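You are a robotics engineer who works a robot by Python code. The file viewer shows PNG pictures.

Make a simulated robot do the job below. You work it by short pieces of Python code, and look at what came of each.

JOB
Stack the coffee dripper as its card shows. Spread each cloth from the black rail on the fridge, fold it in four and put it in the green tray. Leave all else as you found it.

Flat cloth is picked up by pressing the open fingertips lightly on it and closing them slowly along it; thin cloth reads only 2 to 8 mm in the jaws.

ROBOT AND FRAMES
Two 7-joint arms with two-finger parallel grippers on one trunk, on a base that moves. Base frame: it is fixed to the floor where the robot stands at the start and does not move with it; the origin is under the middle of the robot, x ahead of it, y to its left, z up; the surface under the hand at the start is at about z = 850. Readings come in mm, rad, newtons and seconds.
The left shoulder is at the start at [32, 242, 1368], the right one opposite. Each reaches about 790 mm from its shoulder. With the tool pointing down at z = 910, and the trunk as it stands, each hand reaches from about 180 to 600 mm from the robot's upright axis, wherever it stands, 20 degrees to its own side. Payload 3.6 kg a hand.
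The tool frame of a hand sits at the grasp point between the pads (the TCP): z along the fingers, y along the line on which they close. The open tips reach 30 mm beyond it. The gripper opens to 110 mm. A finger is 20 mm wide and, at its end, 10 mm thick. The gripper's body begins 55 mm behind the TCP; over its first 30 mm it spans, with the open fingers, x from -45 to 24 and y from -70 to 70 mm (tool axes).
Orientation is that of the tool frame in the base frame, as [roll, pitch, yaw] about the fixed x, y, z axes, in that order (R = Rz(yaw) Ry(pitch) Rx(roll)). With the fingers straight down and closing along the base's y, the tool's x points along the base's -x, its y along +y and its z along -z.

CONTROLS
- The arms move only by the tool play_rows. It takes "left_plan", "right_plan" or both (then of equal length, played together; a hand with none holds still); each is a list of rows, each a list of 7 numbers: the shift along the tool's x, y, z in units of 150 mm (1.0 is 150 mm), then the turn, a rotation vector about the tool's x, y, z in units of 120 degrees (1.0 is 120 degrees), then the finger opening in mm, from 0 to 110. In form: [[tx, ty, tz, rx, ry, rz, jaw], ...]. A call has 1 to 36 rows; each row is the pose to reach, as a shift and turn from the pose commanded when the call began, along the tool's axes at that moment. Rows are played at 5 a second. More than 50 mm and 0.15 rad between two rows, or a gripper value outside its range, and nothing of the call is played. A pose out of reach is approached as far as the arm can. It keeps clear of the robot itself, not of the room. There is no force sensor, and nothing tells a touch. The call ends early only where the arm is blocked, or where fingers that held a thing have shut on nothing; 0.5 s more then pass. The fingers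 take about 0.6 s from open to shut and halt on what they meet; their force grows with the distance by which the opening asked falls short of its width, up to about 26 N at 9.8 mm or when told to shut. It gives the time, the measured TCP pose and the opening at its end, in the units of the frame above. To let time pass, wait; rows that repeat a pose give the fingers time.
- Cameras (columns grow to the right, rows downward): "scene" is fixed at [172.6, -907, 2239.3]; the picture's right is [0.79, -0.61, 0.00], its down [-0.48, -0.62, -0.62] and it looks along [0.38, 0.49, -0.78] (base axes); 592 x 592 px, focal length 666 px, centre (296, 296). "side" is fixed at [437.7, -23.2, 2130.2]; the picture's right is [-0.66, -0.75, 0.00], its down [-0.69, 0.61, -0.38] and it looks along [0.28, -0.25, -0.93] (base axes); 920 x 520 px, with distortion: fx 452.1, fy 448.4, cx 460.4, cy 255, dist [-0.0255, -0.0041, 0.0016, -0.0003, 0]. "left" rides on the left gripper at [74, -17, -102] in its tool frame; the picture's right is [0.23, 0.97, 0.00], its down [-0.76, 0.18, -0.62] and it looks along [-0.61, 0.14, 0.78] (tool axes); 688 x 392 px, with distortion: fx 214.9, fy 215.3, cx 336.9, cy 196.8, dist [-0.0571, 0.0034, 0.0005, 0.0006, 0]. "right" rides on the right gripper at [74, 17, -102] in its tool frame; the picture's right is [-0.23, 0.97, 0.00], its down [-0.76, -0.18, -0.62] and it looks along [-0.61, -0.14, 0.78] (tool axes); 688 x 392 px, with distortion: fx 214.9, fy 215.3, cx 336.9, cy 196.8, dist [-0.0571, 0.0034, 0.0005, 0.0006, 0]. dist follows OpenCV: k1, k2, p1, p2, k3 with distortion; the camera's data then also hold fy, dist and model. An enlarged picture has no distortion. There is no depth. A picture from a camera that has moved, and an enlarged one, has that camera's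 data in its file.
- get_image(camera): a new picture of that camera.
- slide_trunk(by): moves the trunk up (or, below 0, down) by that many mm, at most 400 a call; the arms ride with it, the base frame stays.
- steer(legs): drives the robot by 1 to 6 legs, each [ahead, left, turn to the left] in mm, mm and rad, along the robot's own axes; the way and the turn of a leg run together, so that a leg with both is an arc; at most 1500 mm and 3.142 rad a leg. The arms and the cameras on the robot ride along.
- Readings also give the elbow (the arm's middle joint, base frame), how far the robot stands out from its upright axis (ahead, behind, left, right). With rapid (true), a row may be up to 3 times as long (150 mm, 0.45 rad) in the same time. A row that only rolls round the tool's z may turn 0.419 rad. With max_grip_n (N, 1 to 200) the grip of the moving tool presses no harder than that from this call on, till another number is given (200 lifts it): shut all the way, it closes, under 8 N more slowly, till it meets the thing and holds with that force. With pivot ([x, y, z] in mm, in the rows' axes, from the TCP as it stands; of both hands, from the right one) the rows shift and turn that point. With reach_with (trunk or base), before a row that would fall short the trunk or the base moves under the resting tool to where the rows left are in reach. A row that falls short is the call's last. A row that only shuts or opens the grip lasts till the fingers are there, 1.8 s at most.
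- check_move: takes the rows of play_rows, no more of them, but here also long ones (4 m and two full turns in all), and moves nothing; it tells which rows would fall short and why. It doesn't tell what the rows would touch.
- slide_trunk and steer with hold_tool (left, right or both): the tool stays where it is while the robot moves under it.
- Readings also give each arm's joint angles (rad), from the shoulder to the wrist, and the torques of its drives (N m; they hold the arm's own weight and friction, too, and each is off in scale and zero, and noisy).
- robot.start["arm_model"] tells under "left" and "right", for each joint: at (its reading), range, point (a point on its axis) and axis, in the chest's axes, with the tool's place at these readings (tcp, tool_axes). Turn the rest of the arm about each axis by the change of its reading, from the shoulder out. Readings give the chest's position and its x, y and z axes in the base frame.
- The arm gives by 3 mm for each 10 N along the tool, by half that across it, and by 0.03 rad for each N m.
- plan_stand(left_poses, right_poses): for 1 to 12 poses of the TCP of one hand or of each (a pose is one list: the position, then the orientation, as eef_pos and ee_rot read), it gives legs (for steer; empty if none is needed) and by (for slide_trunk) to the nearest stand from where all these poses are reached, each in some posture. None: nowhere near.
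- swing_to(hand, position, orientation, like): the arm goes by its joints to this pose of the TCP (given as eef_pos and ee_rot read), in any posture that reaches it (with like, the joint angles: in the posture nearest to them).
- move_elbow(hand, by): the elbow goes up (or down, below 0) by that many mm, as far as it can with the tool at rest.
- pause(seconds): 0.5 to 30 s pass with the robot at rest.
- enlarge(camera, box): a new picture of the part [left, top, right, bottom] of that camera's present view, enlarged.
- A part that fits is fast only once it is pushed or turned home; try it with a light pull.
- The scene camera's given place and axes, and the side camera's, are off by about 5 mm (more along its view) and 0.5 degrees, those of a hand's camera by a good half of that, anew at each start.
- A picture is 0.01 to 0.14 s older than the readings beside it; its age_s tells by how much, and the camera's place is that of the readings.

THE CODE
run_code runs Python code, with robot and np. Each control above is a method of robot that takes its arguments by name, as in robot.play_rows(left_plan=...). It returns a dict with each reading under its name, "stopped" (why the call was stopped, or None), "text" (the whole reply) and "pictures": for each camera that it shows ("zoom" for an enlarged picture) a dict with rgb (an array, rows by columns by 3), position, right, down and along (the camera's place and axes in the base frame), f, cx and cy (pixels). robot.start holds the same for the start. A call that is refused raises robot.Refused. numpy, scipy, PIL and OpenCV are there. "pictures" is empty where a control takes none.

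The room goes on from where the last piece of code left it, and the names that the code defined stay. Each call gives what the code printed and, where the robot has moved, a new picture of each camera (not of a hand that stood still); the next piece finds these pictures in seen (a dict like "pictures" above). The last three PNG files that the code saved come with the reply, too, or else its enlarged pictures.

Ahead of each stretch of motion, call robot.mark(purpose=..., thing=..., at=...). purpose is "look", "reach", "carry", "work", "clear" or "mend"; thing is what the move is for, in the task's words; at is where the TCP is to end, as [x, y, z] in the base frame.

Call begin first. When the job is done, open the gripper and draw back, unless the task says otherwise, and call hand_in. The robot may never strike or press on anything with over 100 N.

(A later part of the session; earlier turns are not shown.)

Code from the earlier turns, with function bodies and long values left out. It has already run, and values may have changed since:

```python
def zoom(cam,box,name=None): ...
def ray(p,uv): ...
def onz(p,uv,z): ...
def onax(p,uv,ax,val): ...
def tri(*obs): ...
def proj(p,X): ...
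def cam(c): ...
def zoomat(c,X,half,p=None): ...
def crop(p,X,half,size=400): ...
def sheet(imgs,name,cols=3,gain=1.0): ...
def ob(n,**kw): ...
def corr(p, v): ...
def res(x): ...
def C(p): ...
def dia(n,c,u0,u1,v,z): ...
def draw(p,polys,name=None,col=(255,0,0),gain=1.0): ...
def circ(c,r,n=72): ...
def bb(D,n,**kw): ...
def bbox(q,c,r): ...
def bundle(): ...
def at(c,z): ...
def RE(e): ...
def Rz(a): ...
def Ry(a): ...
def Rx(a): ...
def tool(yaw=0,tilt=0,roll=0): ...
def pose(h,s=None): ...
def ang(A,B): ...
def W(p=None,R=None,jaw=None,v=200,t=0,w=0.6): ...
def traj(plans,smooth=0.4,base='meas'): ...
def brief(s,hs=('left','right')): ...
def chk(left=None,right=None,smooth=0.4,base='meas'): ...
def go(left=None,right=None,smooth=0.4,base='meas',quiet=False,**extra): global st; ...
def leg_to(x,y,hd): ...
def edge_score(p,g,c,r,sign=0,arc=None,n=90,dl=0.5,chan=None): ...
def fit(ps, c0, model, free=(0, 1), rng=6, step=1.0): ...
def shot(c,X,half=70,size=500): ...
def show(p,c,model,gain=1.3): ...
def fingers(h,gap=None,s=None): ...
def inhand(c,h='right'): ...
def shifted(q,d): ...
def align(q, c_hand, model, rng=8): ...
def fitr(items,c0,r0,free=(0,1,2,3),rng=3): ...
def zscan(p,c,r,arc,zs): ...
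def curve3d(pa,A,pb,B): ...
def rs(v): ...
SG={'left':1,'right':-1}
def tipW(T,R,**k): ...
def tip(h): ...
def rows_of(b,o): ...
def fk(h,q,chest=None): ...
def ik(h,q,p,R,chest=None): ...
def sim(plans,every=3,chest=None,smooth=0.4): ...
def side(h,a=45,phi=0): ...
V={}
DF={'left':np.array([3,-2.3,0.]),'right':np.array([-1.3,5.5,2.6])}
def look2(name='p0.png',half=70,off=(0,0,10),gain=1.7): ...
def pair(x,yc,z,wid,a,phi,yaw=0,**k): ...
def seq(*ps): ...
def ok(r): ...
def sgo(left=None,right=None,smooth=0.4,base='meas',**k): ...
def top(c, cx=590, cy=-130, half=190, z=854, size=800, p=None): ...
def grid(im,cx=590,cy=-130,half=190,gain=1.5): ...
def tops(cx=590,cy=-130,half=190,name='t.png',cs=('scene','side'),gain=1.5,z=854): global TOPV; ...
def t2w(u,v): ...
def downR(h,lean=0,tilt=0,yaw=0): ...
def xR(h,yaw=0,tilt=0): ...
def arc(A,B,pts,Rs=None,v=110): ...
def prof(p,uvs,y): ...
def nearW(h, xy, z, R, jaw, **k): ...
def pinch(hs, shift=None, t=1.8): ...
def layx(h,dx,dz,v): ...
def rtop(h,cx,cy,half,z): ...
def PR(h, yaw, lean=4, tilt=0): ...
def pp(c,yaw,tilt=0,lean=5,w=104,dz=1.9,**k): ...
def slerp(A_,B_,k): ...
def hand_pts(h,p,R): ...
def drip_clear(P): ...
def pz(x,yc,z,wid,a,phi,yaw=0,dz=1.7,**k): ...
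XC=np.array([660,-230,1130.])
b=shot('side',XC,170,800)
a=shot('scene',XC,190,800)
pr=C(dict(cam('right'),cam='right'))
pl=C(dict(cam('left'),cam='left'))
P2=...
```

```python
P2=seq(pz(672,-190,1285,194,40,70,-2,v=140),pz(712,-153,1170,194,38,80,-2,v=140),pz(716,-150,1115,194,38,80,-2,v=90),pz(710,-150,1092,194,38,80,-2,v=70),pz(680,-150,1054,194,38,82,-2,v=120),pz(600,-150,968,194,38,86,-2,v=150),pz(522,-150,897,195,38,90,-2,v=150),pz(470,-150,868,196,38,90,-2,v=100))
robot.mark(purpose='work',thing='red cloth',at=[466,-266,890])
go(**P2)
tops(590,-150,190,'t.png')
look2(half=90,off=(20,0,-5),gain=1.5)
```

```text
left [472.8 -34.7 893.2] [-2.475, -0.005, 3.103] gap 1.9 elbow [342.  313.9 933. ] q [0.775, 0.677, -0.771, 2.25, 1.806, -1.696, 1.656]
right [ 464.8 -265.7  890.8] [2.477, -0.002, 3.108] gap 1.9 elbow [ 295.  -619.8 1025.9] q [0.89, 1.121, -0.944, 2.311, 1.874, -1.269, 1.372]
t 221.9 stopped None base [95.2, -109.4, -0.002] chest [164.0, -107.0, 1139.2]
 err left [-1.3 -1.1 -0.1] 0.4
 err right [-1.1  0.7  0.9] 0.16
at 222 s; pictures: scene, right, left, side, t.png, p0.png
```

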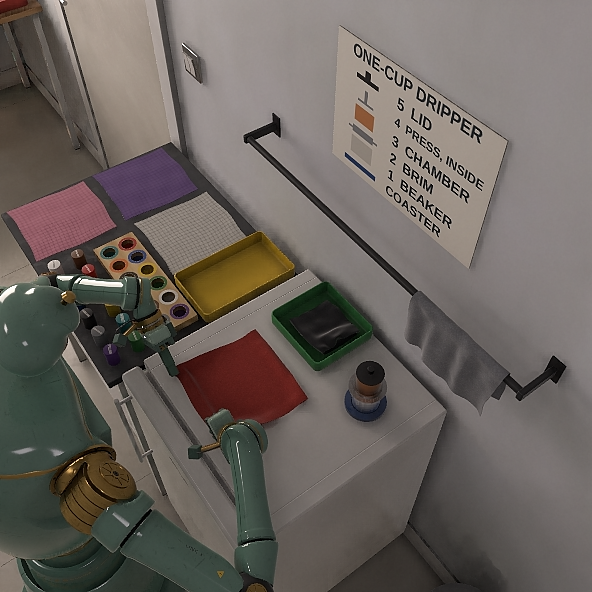

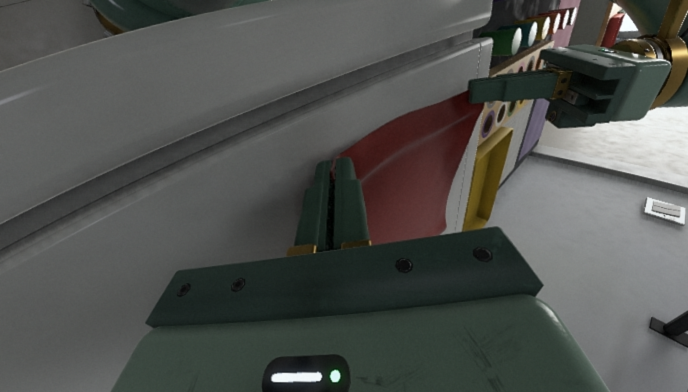

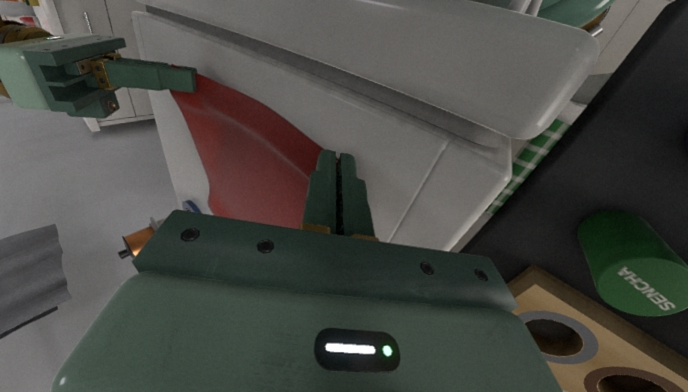

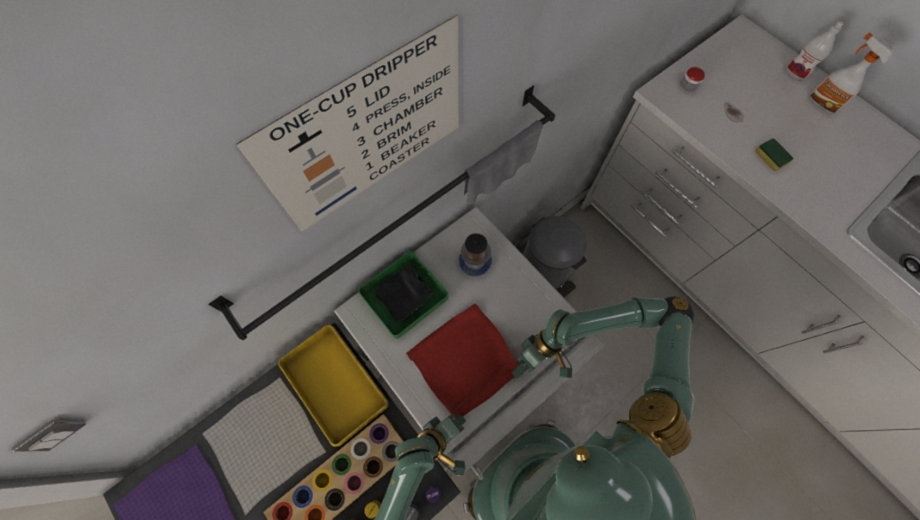

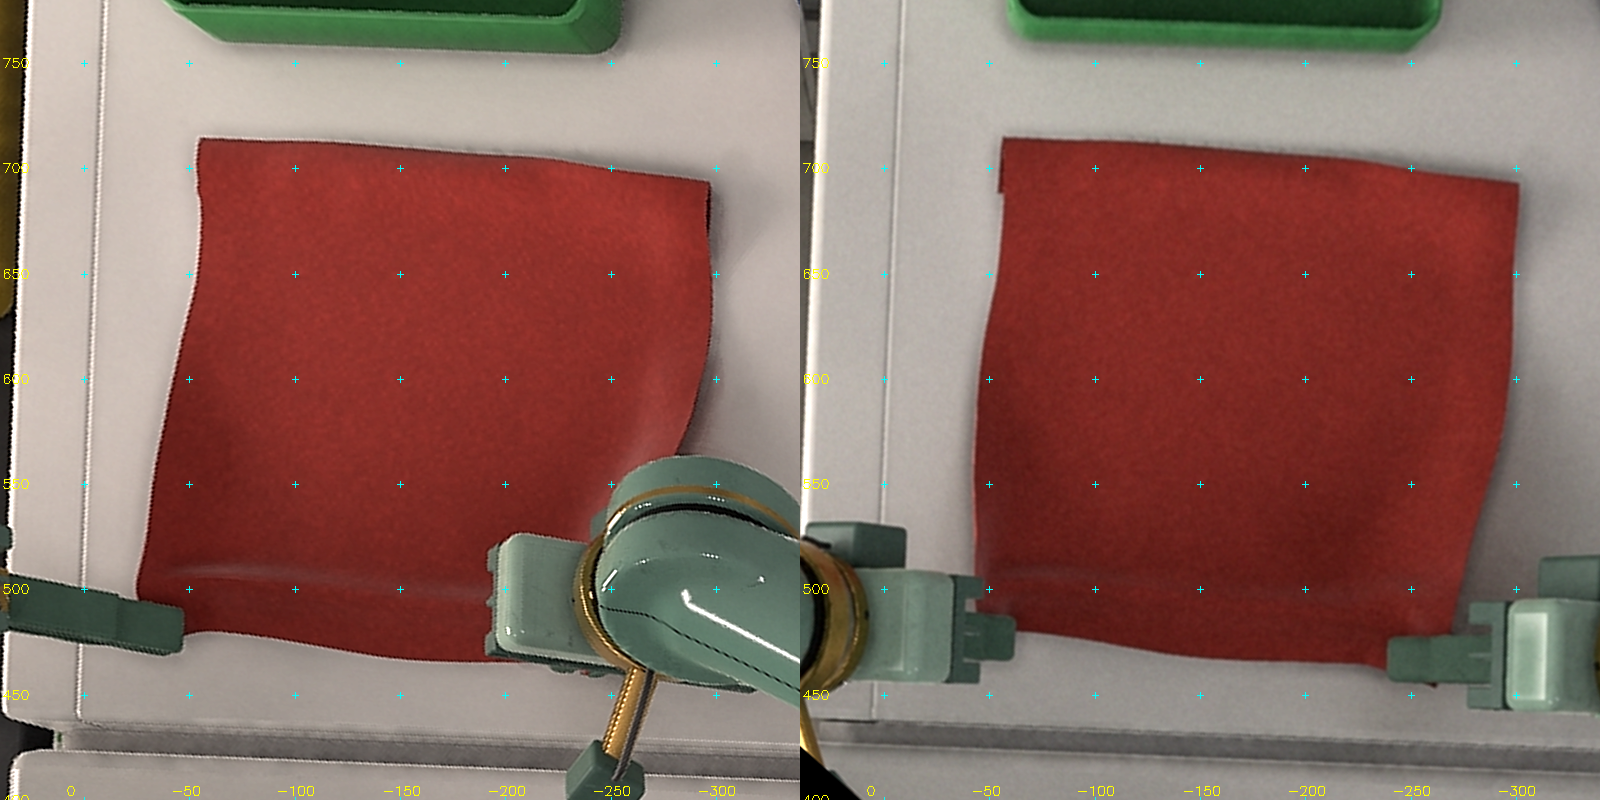

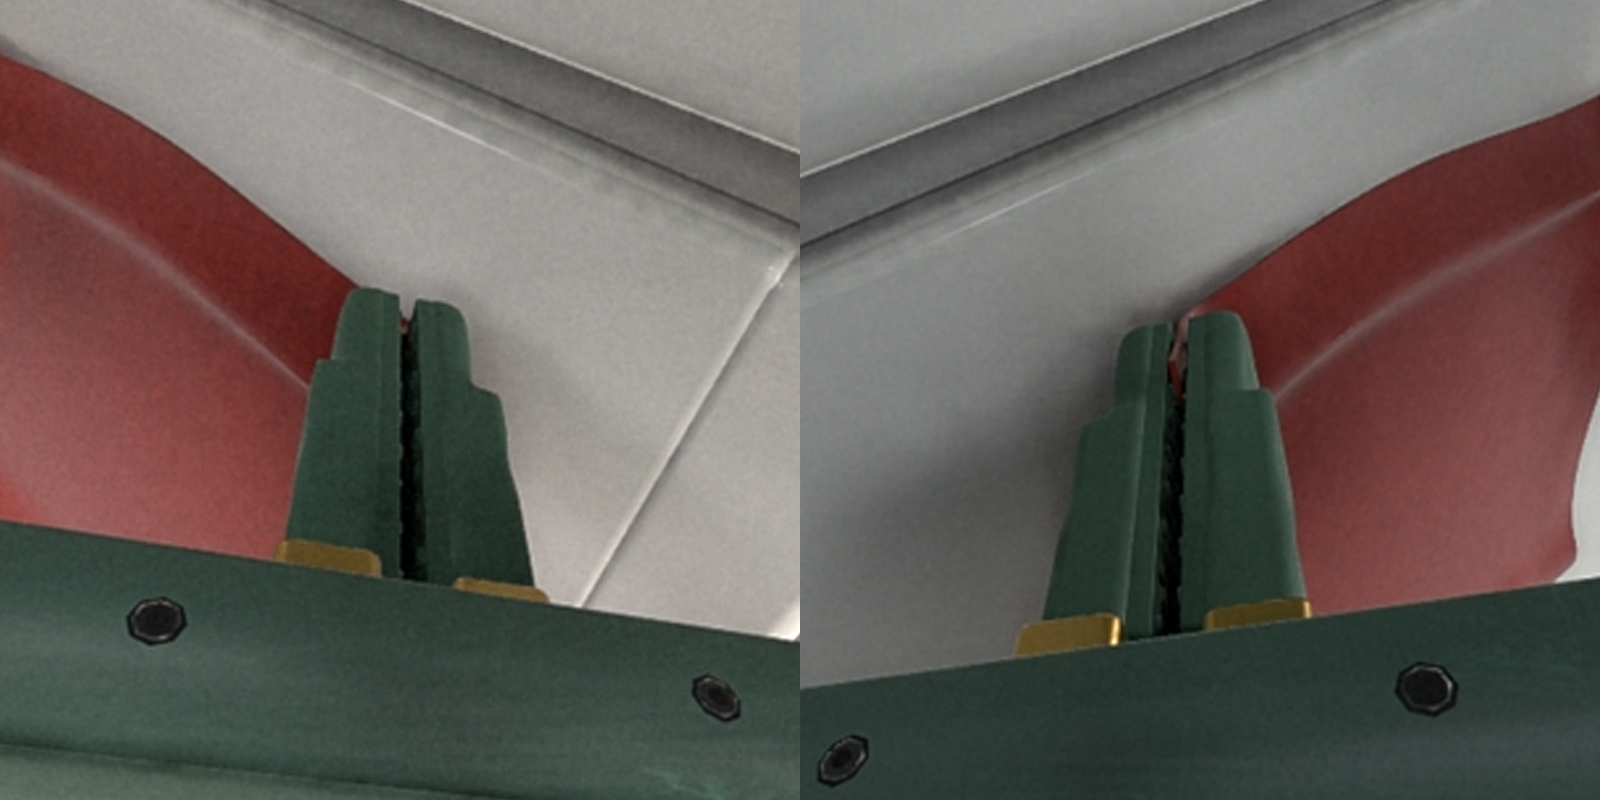

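```python
im=[shot('scene',np.array([685,-295,855.]),45,600)['rgb'],shot('side',np.array([700,-56,855.]),45,600)['rgb'],shot('scene',np.array([700,-56,855.]),45,600)['rgb']]
sheet(im,'p0.png',3,1.8)
```

```text
at 222 s; pictures: p0.png
```

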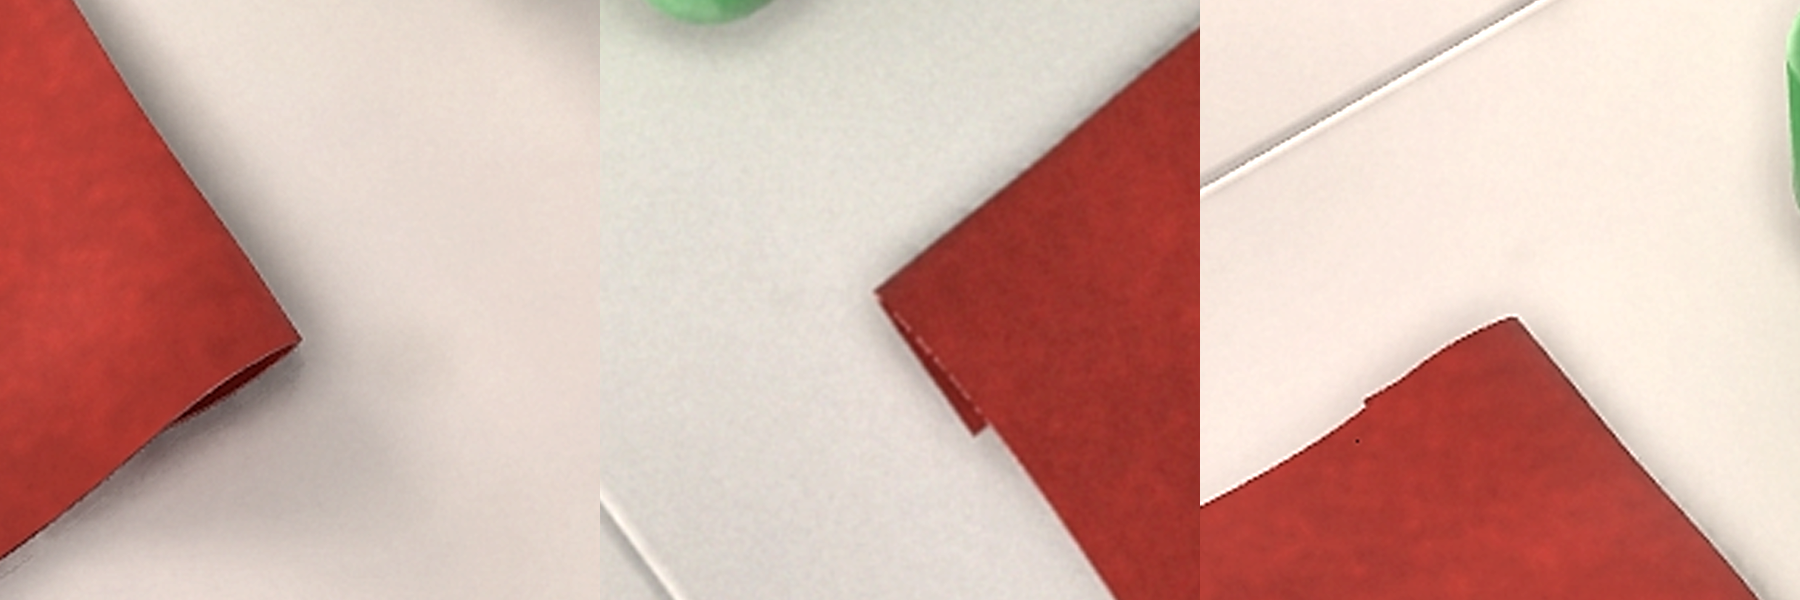

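```python
P3=seq(pz(525,-150,905,195,38,90,-2,v=150),pz(600,-150,978,194,38,86,-2,v=170),pz(685,-150,1070,194,38,82,-2,v=170),pz(727,-150,1126,194,38,78,-2,v=120))
robot.mark(purpose='mend',thing='red cloth',at=[720,-266,1148])
sgo(**P3)
import time; time.sleep(2.0)
XC=np.array([725,-160,900.])
b=shot('side',XC,180,800); a=shot('scene',XC,180,800)
V['left']=shot('left',XC,150,800); V['right']=shot('right',XC,150,800)
sheet([a['rgb'],b['rgb'],V['left']['rgb'],V['right']['rgb']],'p1.png',2,1.4)
```

```text
14 rows: every row is in reach
left [ 726.3  -33.7 1150.6] [-2.477, 0.21, 3.11] gap 1.9 elbow [ 490.   201.2 1133. ] q [1.688, 0.281, -0.744, 1.107, 2.182, -2.042, 1.368]
right [ 718.2 -265.7 1147. ] [2.48, 0.206, 3.108] gap 1.9 elbow [ 459.9 -493.2 1146. ] q [1.742, 0.552, -0.941, 1.218, 2.347, -1.916, 1.286]
t 225.1 stopped None base [95.2, -109.4, -0.002] chest [164.4, -107.1, 1139.1]
 err left [ 0.2  0.7 -0.2] 0.19
 err right [ 0.1 -0.5 -0.4] 0.22
at 227 s; pictures: scene, right, left, side, p1.png
```

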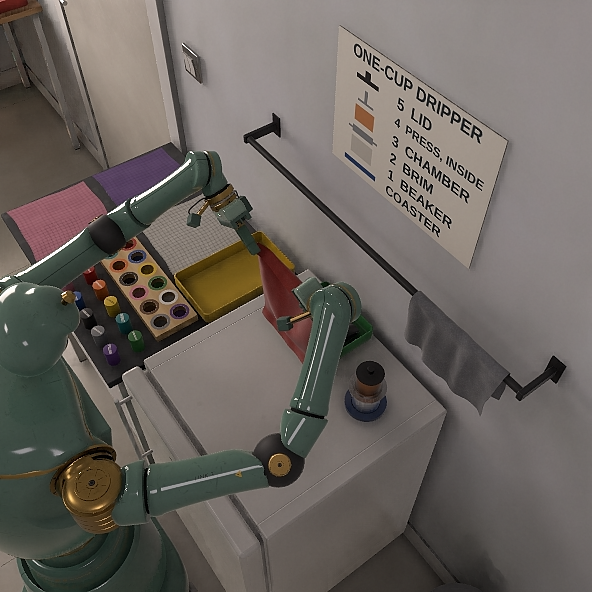

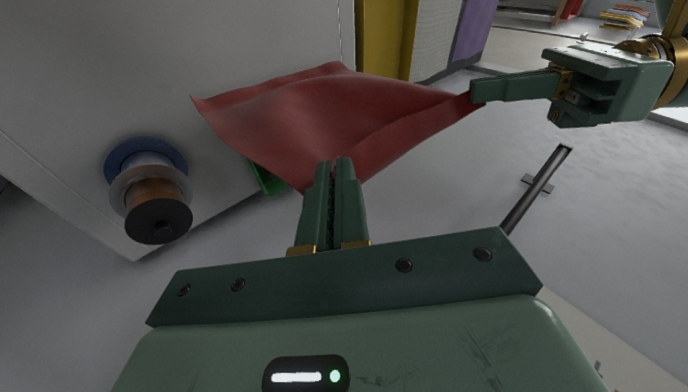

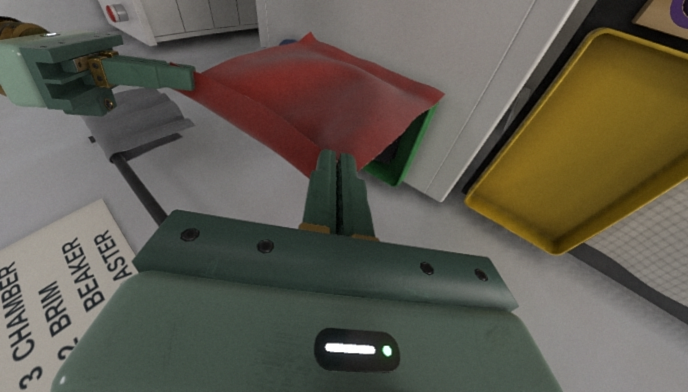

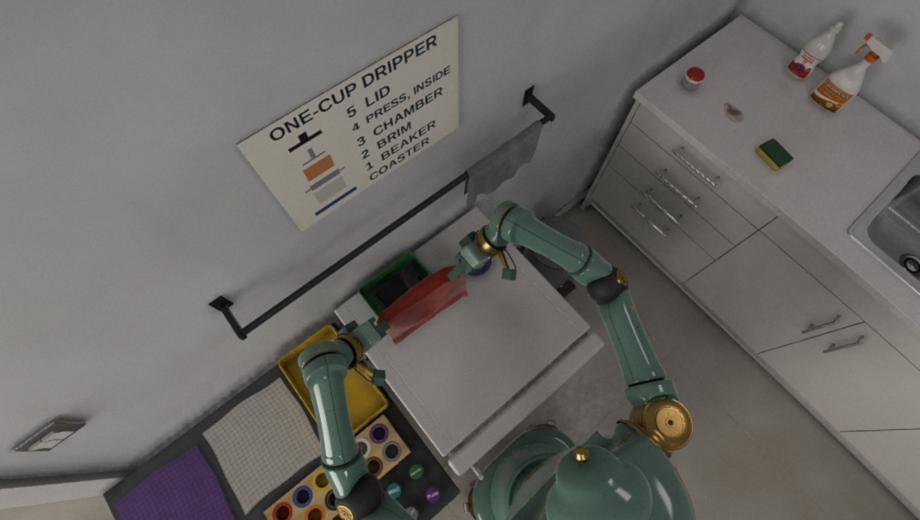

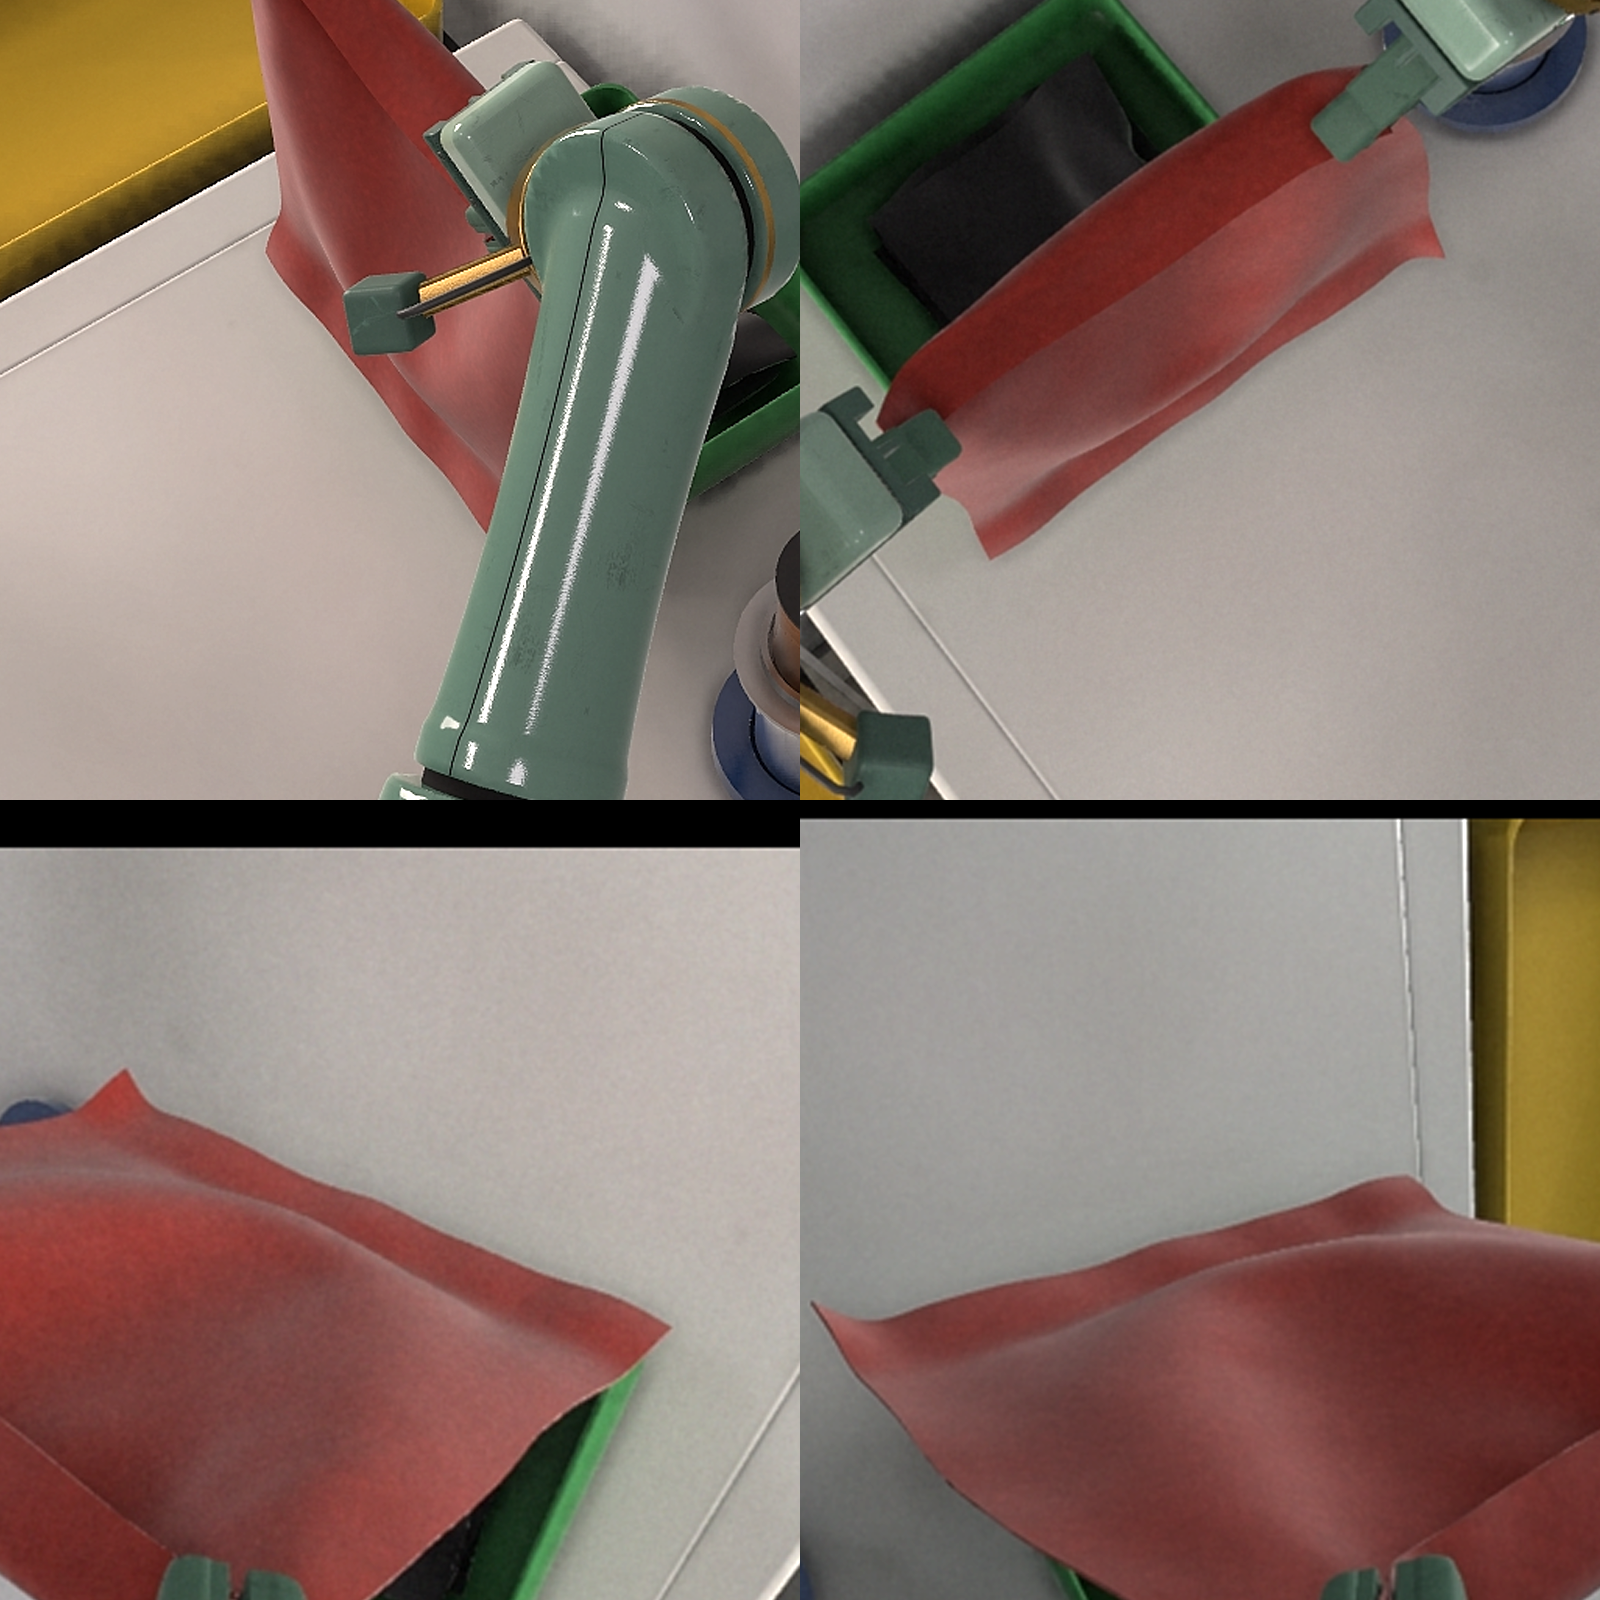

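```python
Lf=shifted(V['left'],-DF['left']); Rf=shifted(V['right'],-DF['right'])
print('L corner',tri((b,(190,559)),(a,(266,256)),(Lf,(671,528))))
print('R corner',tri((b,(645,257)),(Lf,(126,268)),(Rf,(12,501))))
print('hem'); curve3d(b,[(250,515),(330,458),(420,400),(500,340),(580,278)],Lf,[(671,528),(620,502),(560,487),(470,445),(375,398),(320,383),(220,330),(160,310),(126,268)])
print('left edge'); curve3d(Lf,[(640,560),(590,600),(540,632),(480,700),(400,775)],a,[(266,256),(272,232),(280,208),(275,155),(266,80),(254,0)])
print('right edge'); curve3d(Rf,[(40,545),(100,615),(150,680),(230,740),(290,790)],b,[(645,257),(630,215),(630,170),(620,135),(605,118)])
```

```text
L corner (array([742.9, -49.3, 893.9]), array([2.2, 0.7, 1.7]))
R corner (array([ 707.3, -288.5,  911.1]), array([1.4, 0.4, 1.9]))
hem
(250, 515) [611.  499.7] [748.3 -81.1 866.2] 0.02
(330, 458) [487.2 453. ] [ 737.7 -123.1  892.9] 0.01
(420, 400) [374.3 397.8] [ 729.1 -169.8  900.8] 0.01
(500, 340) [274.2 358.7] [ 724.8 -214.4  905.7] 0.0
(580, 278) [228.7 334.6] [ 731.3 -268.5  867.2] 0.01
left edge
(640, 560) [274.8 223.5] [747.1 -51.4 916.4] 0.02
(590, 600) [276.6 172.2] [749.  -52.4 954. ] 0.03
(540, 632) [271.4 125.4] [747.2 -53.2 989.7] 0.02
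(480, 700) [262.   53.5] [ 747.6  -48.5 1034.6] 0.0
(400, 775) [254.   0.] [ 747.3  -47.8 1072.8] 2.44
right edge
(40, 545) [638.4 238.5] [ 714.1 -289.2  925.5] 0.02
(100, 615) [630. 198.] [ 719.5 -288.5  972.8] 0.03
(150, 680) [628.2 163.7] [ 721.9 -289.2 1012. ] 0.04
(230, 740) [621.2 139.3] [ 721.5 -284.6 1052.3] 0.03
(290, 790) [607.  120.3] [ 726.6 -281.3 1071.1] 0.0
at 227 s; pictures: none, as the robot has not moved
```

```python
P4=seq(pz(760,-150,1138,194,38,73,1,dz=6,v=110),pz(793,-150,1128,194,38,70,2,dz=7,v=80),pz(792,-150,1104,194,38,70,2,dz=7,v=60),pz(760,-150,1088,194,38,73,2,dz=7,v=90),pz(725,-150,1064,194,38,76,1,dz=7,v=110),
       pz(650,-150,1000,194,38,82,0,dz=6,v=140),pz(560,-150,924,194,38,88,-1,dz=4,v=150),pz(500,-150,882,195,38,90,-2,dz=2,v=140),pz(460,-150,868,196,38,90,-2,v=100))
print(drip_clear(P4))
robot.mark(purpose='mend',thing='red cloth',at=[456,-266,890])
sgo(**P4)
tops(640,-160,240,'t.png')
im=[shot('scene',np.array([710,-280,855.]),60,600)['rgb'],shot('side',np.array([720,-45,855.]),60,600)['rgb'],shot('side',np.array([710,-280,855.]),60,600)['rgb']]
sheet(im,'p0.png',3,1.8)
```

```text
{'left': 302, 'right': 78}
24 rows: every row is in reach
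left [463.8 -33.1 893.5] [-2.482, 0.0, 3.101] gap 1.9 elbow [341.9 321.9 939.9] q [0.791, 0.71, -0.806, 2.286, 1.791, -1.66, 1.669]
right [ 456.8 -265.5  889.3] [2.475, 0.004, 3.102] gap 1.9 elbow [ 288.  -622.  1025.1] q [0.848, 1.136, -0.922, 2.346, 1.841, -1.255, 1.386]
t 232.7 stopped None base [95.2, -109.4, -0.002] chest [164.2, -107.1, 1138.8]
 err left [-0.3  0.5  0.2] 0.39
 err right [ 0.9  0.9 -0.6] 0.4
at 233 s; pictures: scene, right, left, side, t.png, p0.png
```

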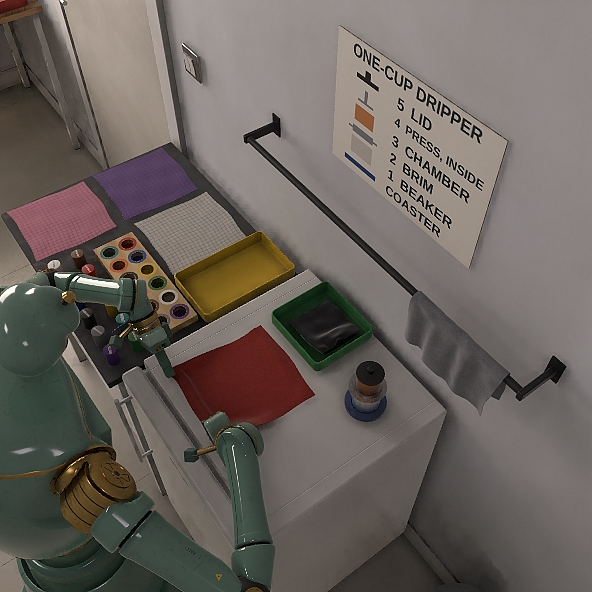

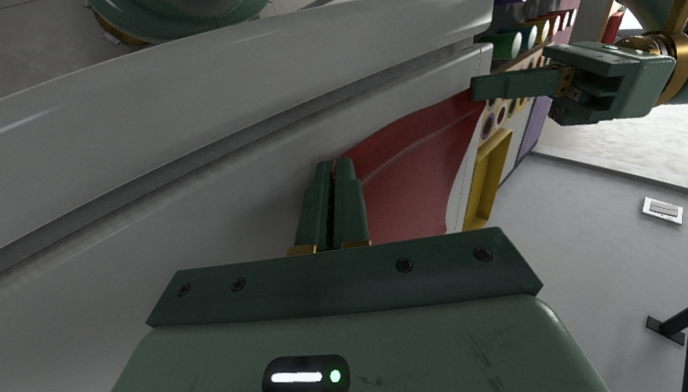

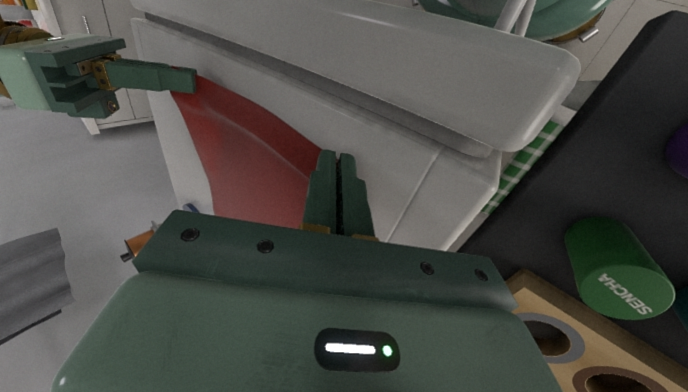

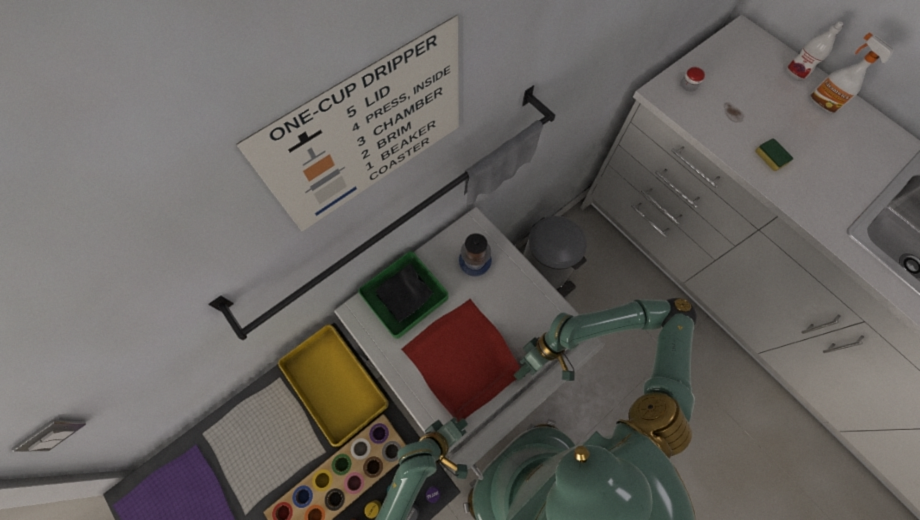

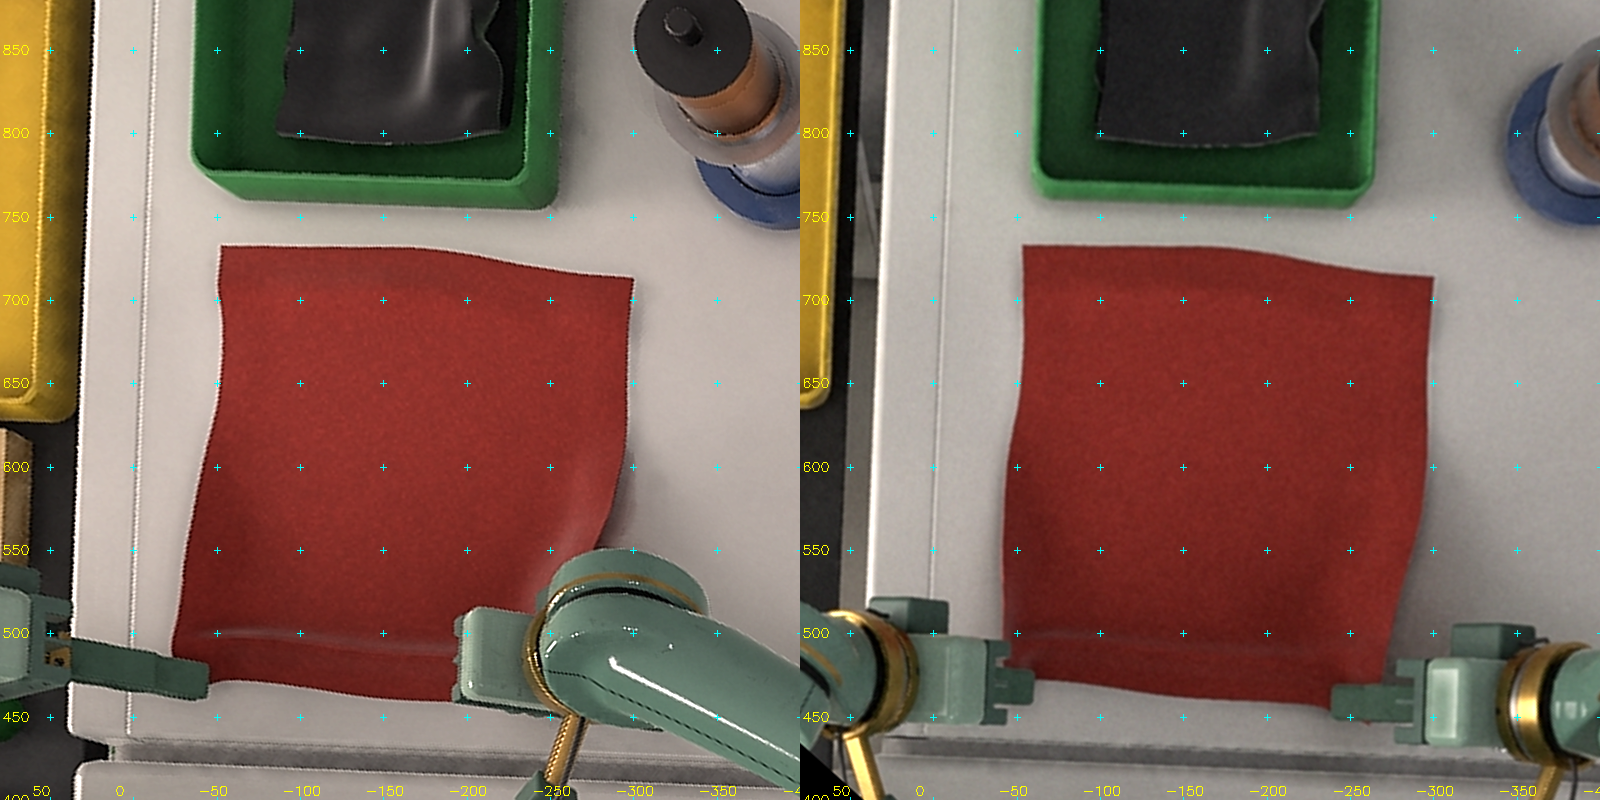

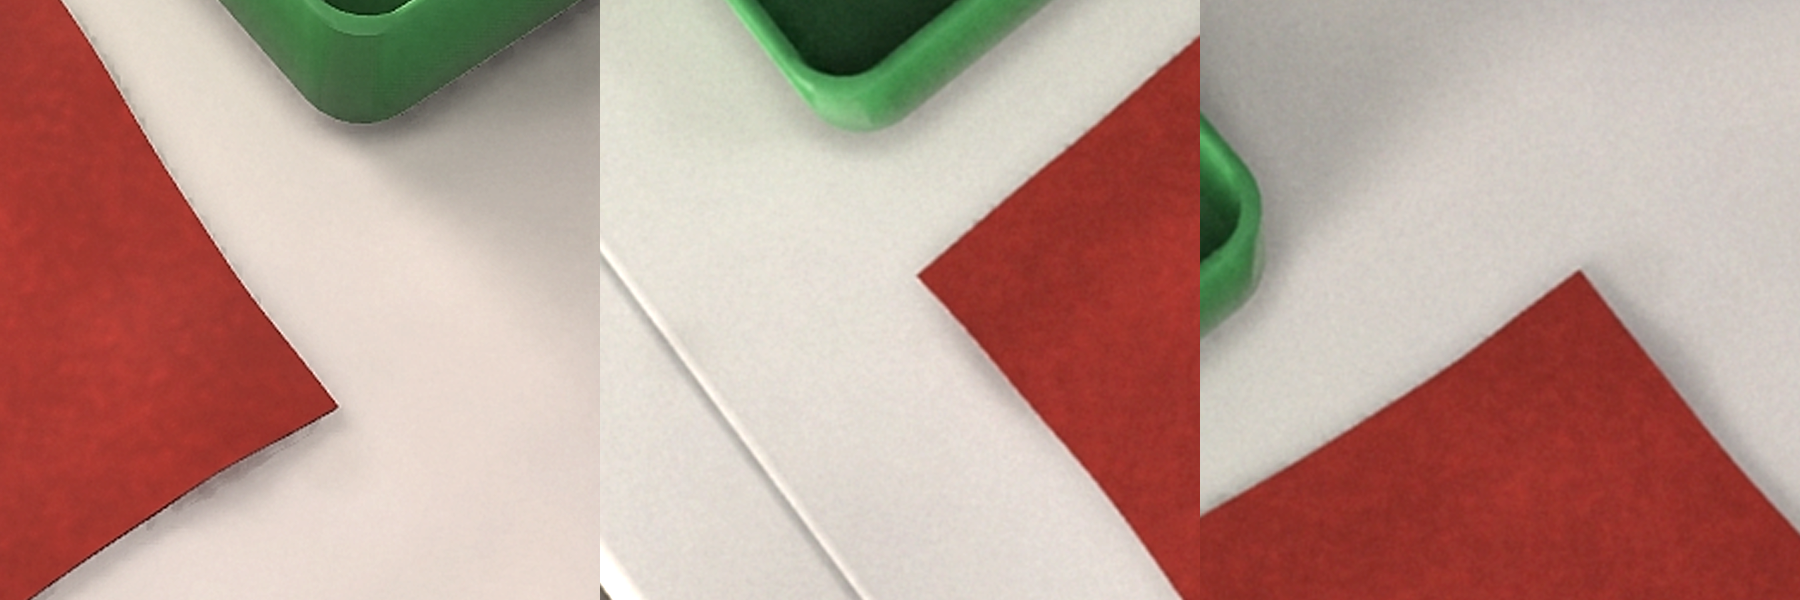

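```python
def release_to(Tl,Tr,yaw,jaw=60):
    P={}
    for h,T in (('left',Tl),('right',Tr)):
        t0=tip(h); R0=pose(h)[1]; R1=PR(h,yaw,2); s=SG[h]
        P[h]=[tipW(t0+[0,s*3,2],R0,jaw=20,t=0.5),tipW(t0+[0,s*26,26],R0,jaw=24,v=90),tipW(t0+[25,s*32,62],slerp(R0,R1,0.25),jaw=36,v=160,w=0.7),tipW(np.array(T)+[-25,s*8,25],slerp(R0,R1,0.8),jaw=jaw,v=160,w=0.7),tipW(T,R1,v=100,w=0.7)]
    return P
P=release_to([594,-58,892],[582,-284,888],-4)
sim(P,every=4)
robot.mark(purpose='clear',thing='red cloth',at=[582,-285,918])
sgo(**P)
tops(590,-170,190,'t.png')
sheet([rtop('left',590,-150,170,853),rtop('right',590,-190,170,849.5)],'p0.png',2,0.8)
```

```text
l 0 [464. -33. 894.] q 0.79 0.71 -0.81 2.28 1.79 -1.66 1.67 el [342. 322. 940.] wr [ 469.   84. 1044.] 
l 4 [464. -14. 913.] q 0.83 0.78 -0.77 2.31 1.89 -1.67 1.66 el [341. 338. 957.] wr [ 470.  102. 1064.] 
l 8 [496.  -8. 956.] q 1.13 0.69 -0.86 2.14 2.21 -1.96 1.41 el [ 401.  316. 1000.] wr [ 520.   82. 1122.] 
l 12 [543. -31. 951.] q 1.29 0.48 -0.99 1.88 2.29 -2.25 1.07 el [ 448.  257. 1019.] wr [ 569.   20. 1132.] 
l 16 [585. -52. 932.] q 1.32 0.29 -1.03 1.68 2.21 -2.50 0.67 el [ 466.  200. 1017.] wr [ 593.  -38. 1121.] 
l 18 [594. -57. 922.] q 1.29 0.25 -1.02 1.65 2.15 -2.55 0.56 el [ 465.  187. 1008.] wr [ 594.  -50. 1112.] 
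r 0 [ 457. -266.  890.] q 0.85 1.14 -0.92 2.34 1.84 -1.26 1.38 el [ 289. -622. 1025.] wr [ 452. -383. 1039.] 
r 4 [ 457. -285.  909.] q 0.88 1.21 -0.88 2.35 1.96 -1.27 1.33 el [ 279. -633. 1045.] wr [ 453. -402. 1059.] 
r 8 [ 489. -294.  951.] q 1.15 1.06 -0.91 2.20 2.25 -1.72 1.15 el [ 334. -610. 1050.] wr [ 505. -386. 1117.] 
r 12 [ 532. -296.  947.] q 1.29 0.87 -1.00 2.01 2.31 -2.06 0.87 el [ 385. -571. 1049.] wr [ 553. -349. 1128.] 
r 16 [ 573. -290.  928.] q 1.32 0.70 -1.05 1.89 2.22 -2.30 0.53 el [ 418. -531. 1038.] wr [ 579. -305. 1117.] 
r 18 [ 582. -285.  918.] q 1.30 0.66 -1.05 1.87 2.15 -2.34 0.43 el [ 422. -520. 1029.] wr [ 582. -292. 1108.] 
19 rows: every row is in reach
left [594.7 -55.7 922.1] [-3.14, 0.037, 1.503] gap 58.3 elbow [ 470.  197. 1024.] q [1.351, 0.286, -1.1, 1.648, 2.117, -2.419, 0.49]
right [ 582.2 -284.8  918.4] [3.138, 0.037, -1.639] gap 58.3 elbow [ 421.9 -520.9 1031. ] q [1.302, 0.66, -1.054, 1.868, 2.154, -2.33, 0.428]
t 237.2 stopped None base [95.2, -109.5, -0.002] chest [164.2, -107.1, 1139.3]
 err left [0.6 1.3 0.1] 0.19
 err right [0.3 0.2 0.4] 0.26
at 237 s; pictures: scene, right, left, side, t.png, p0.png
```

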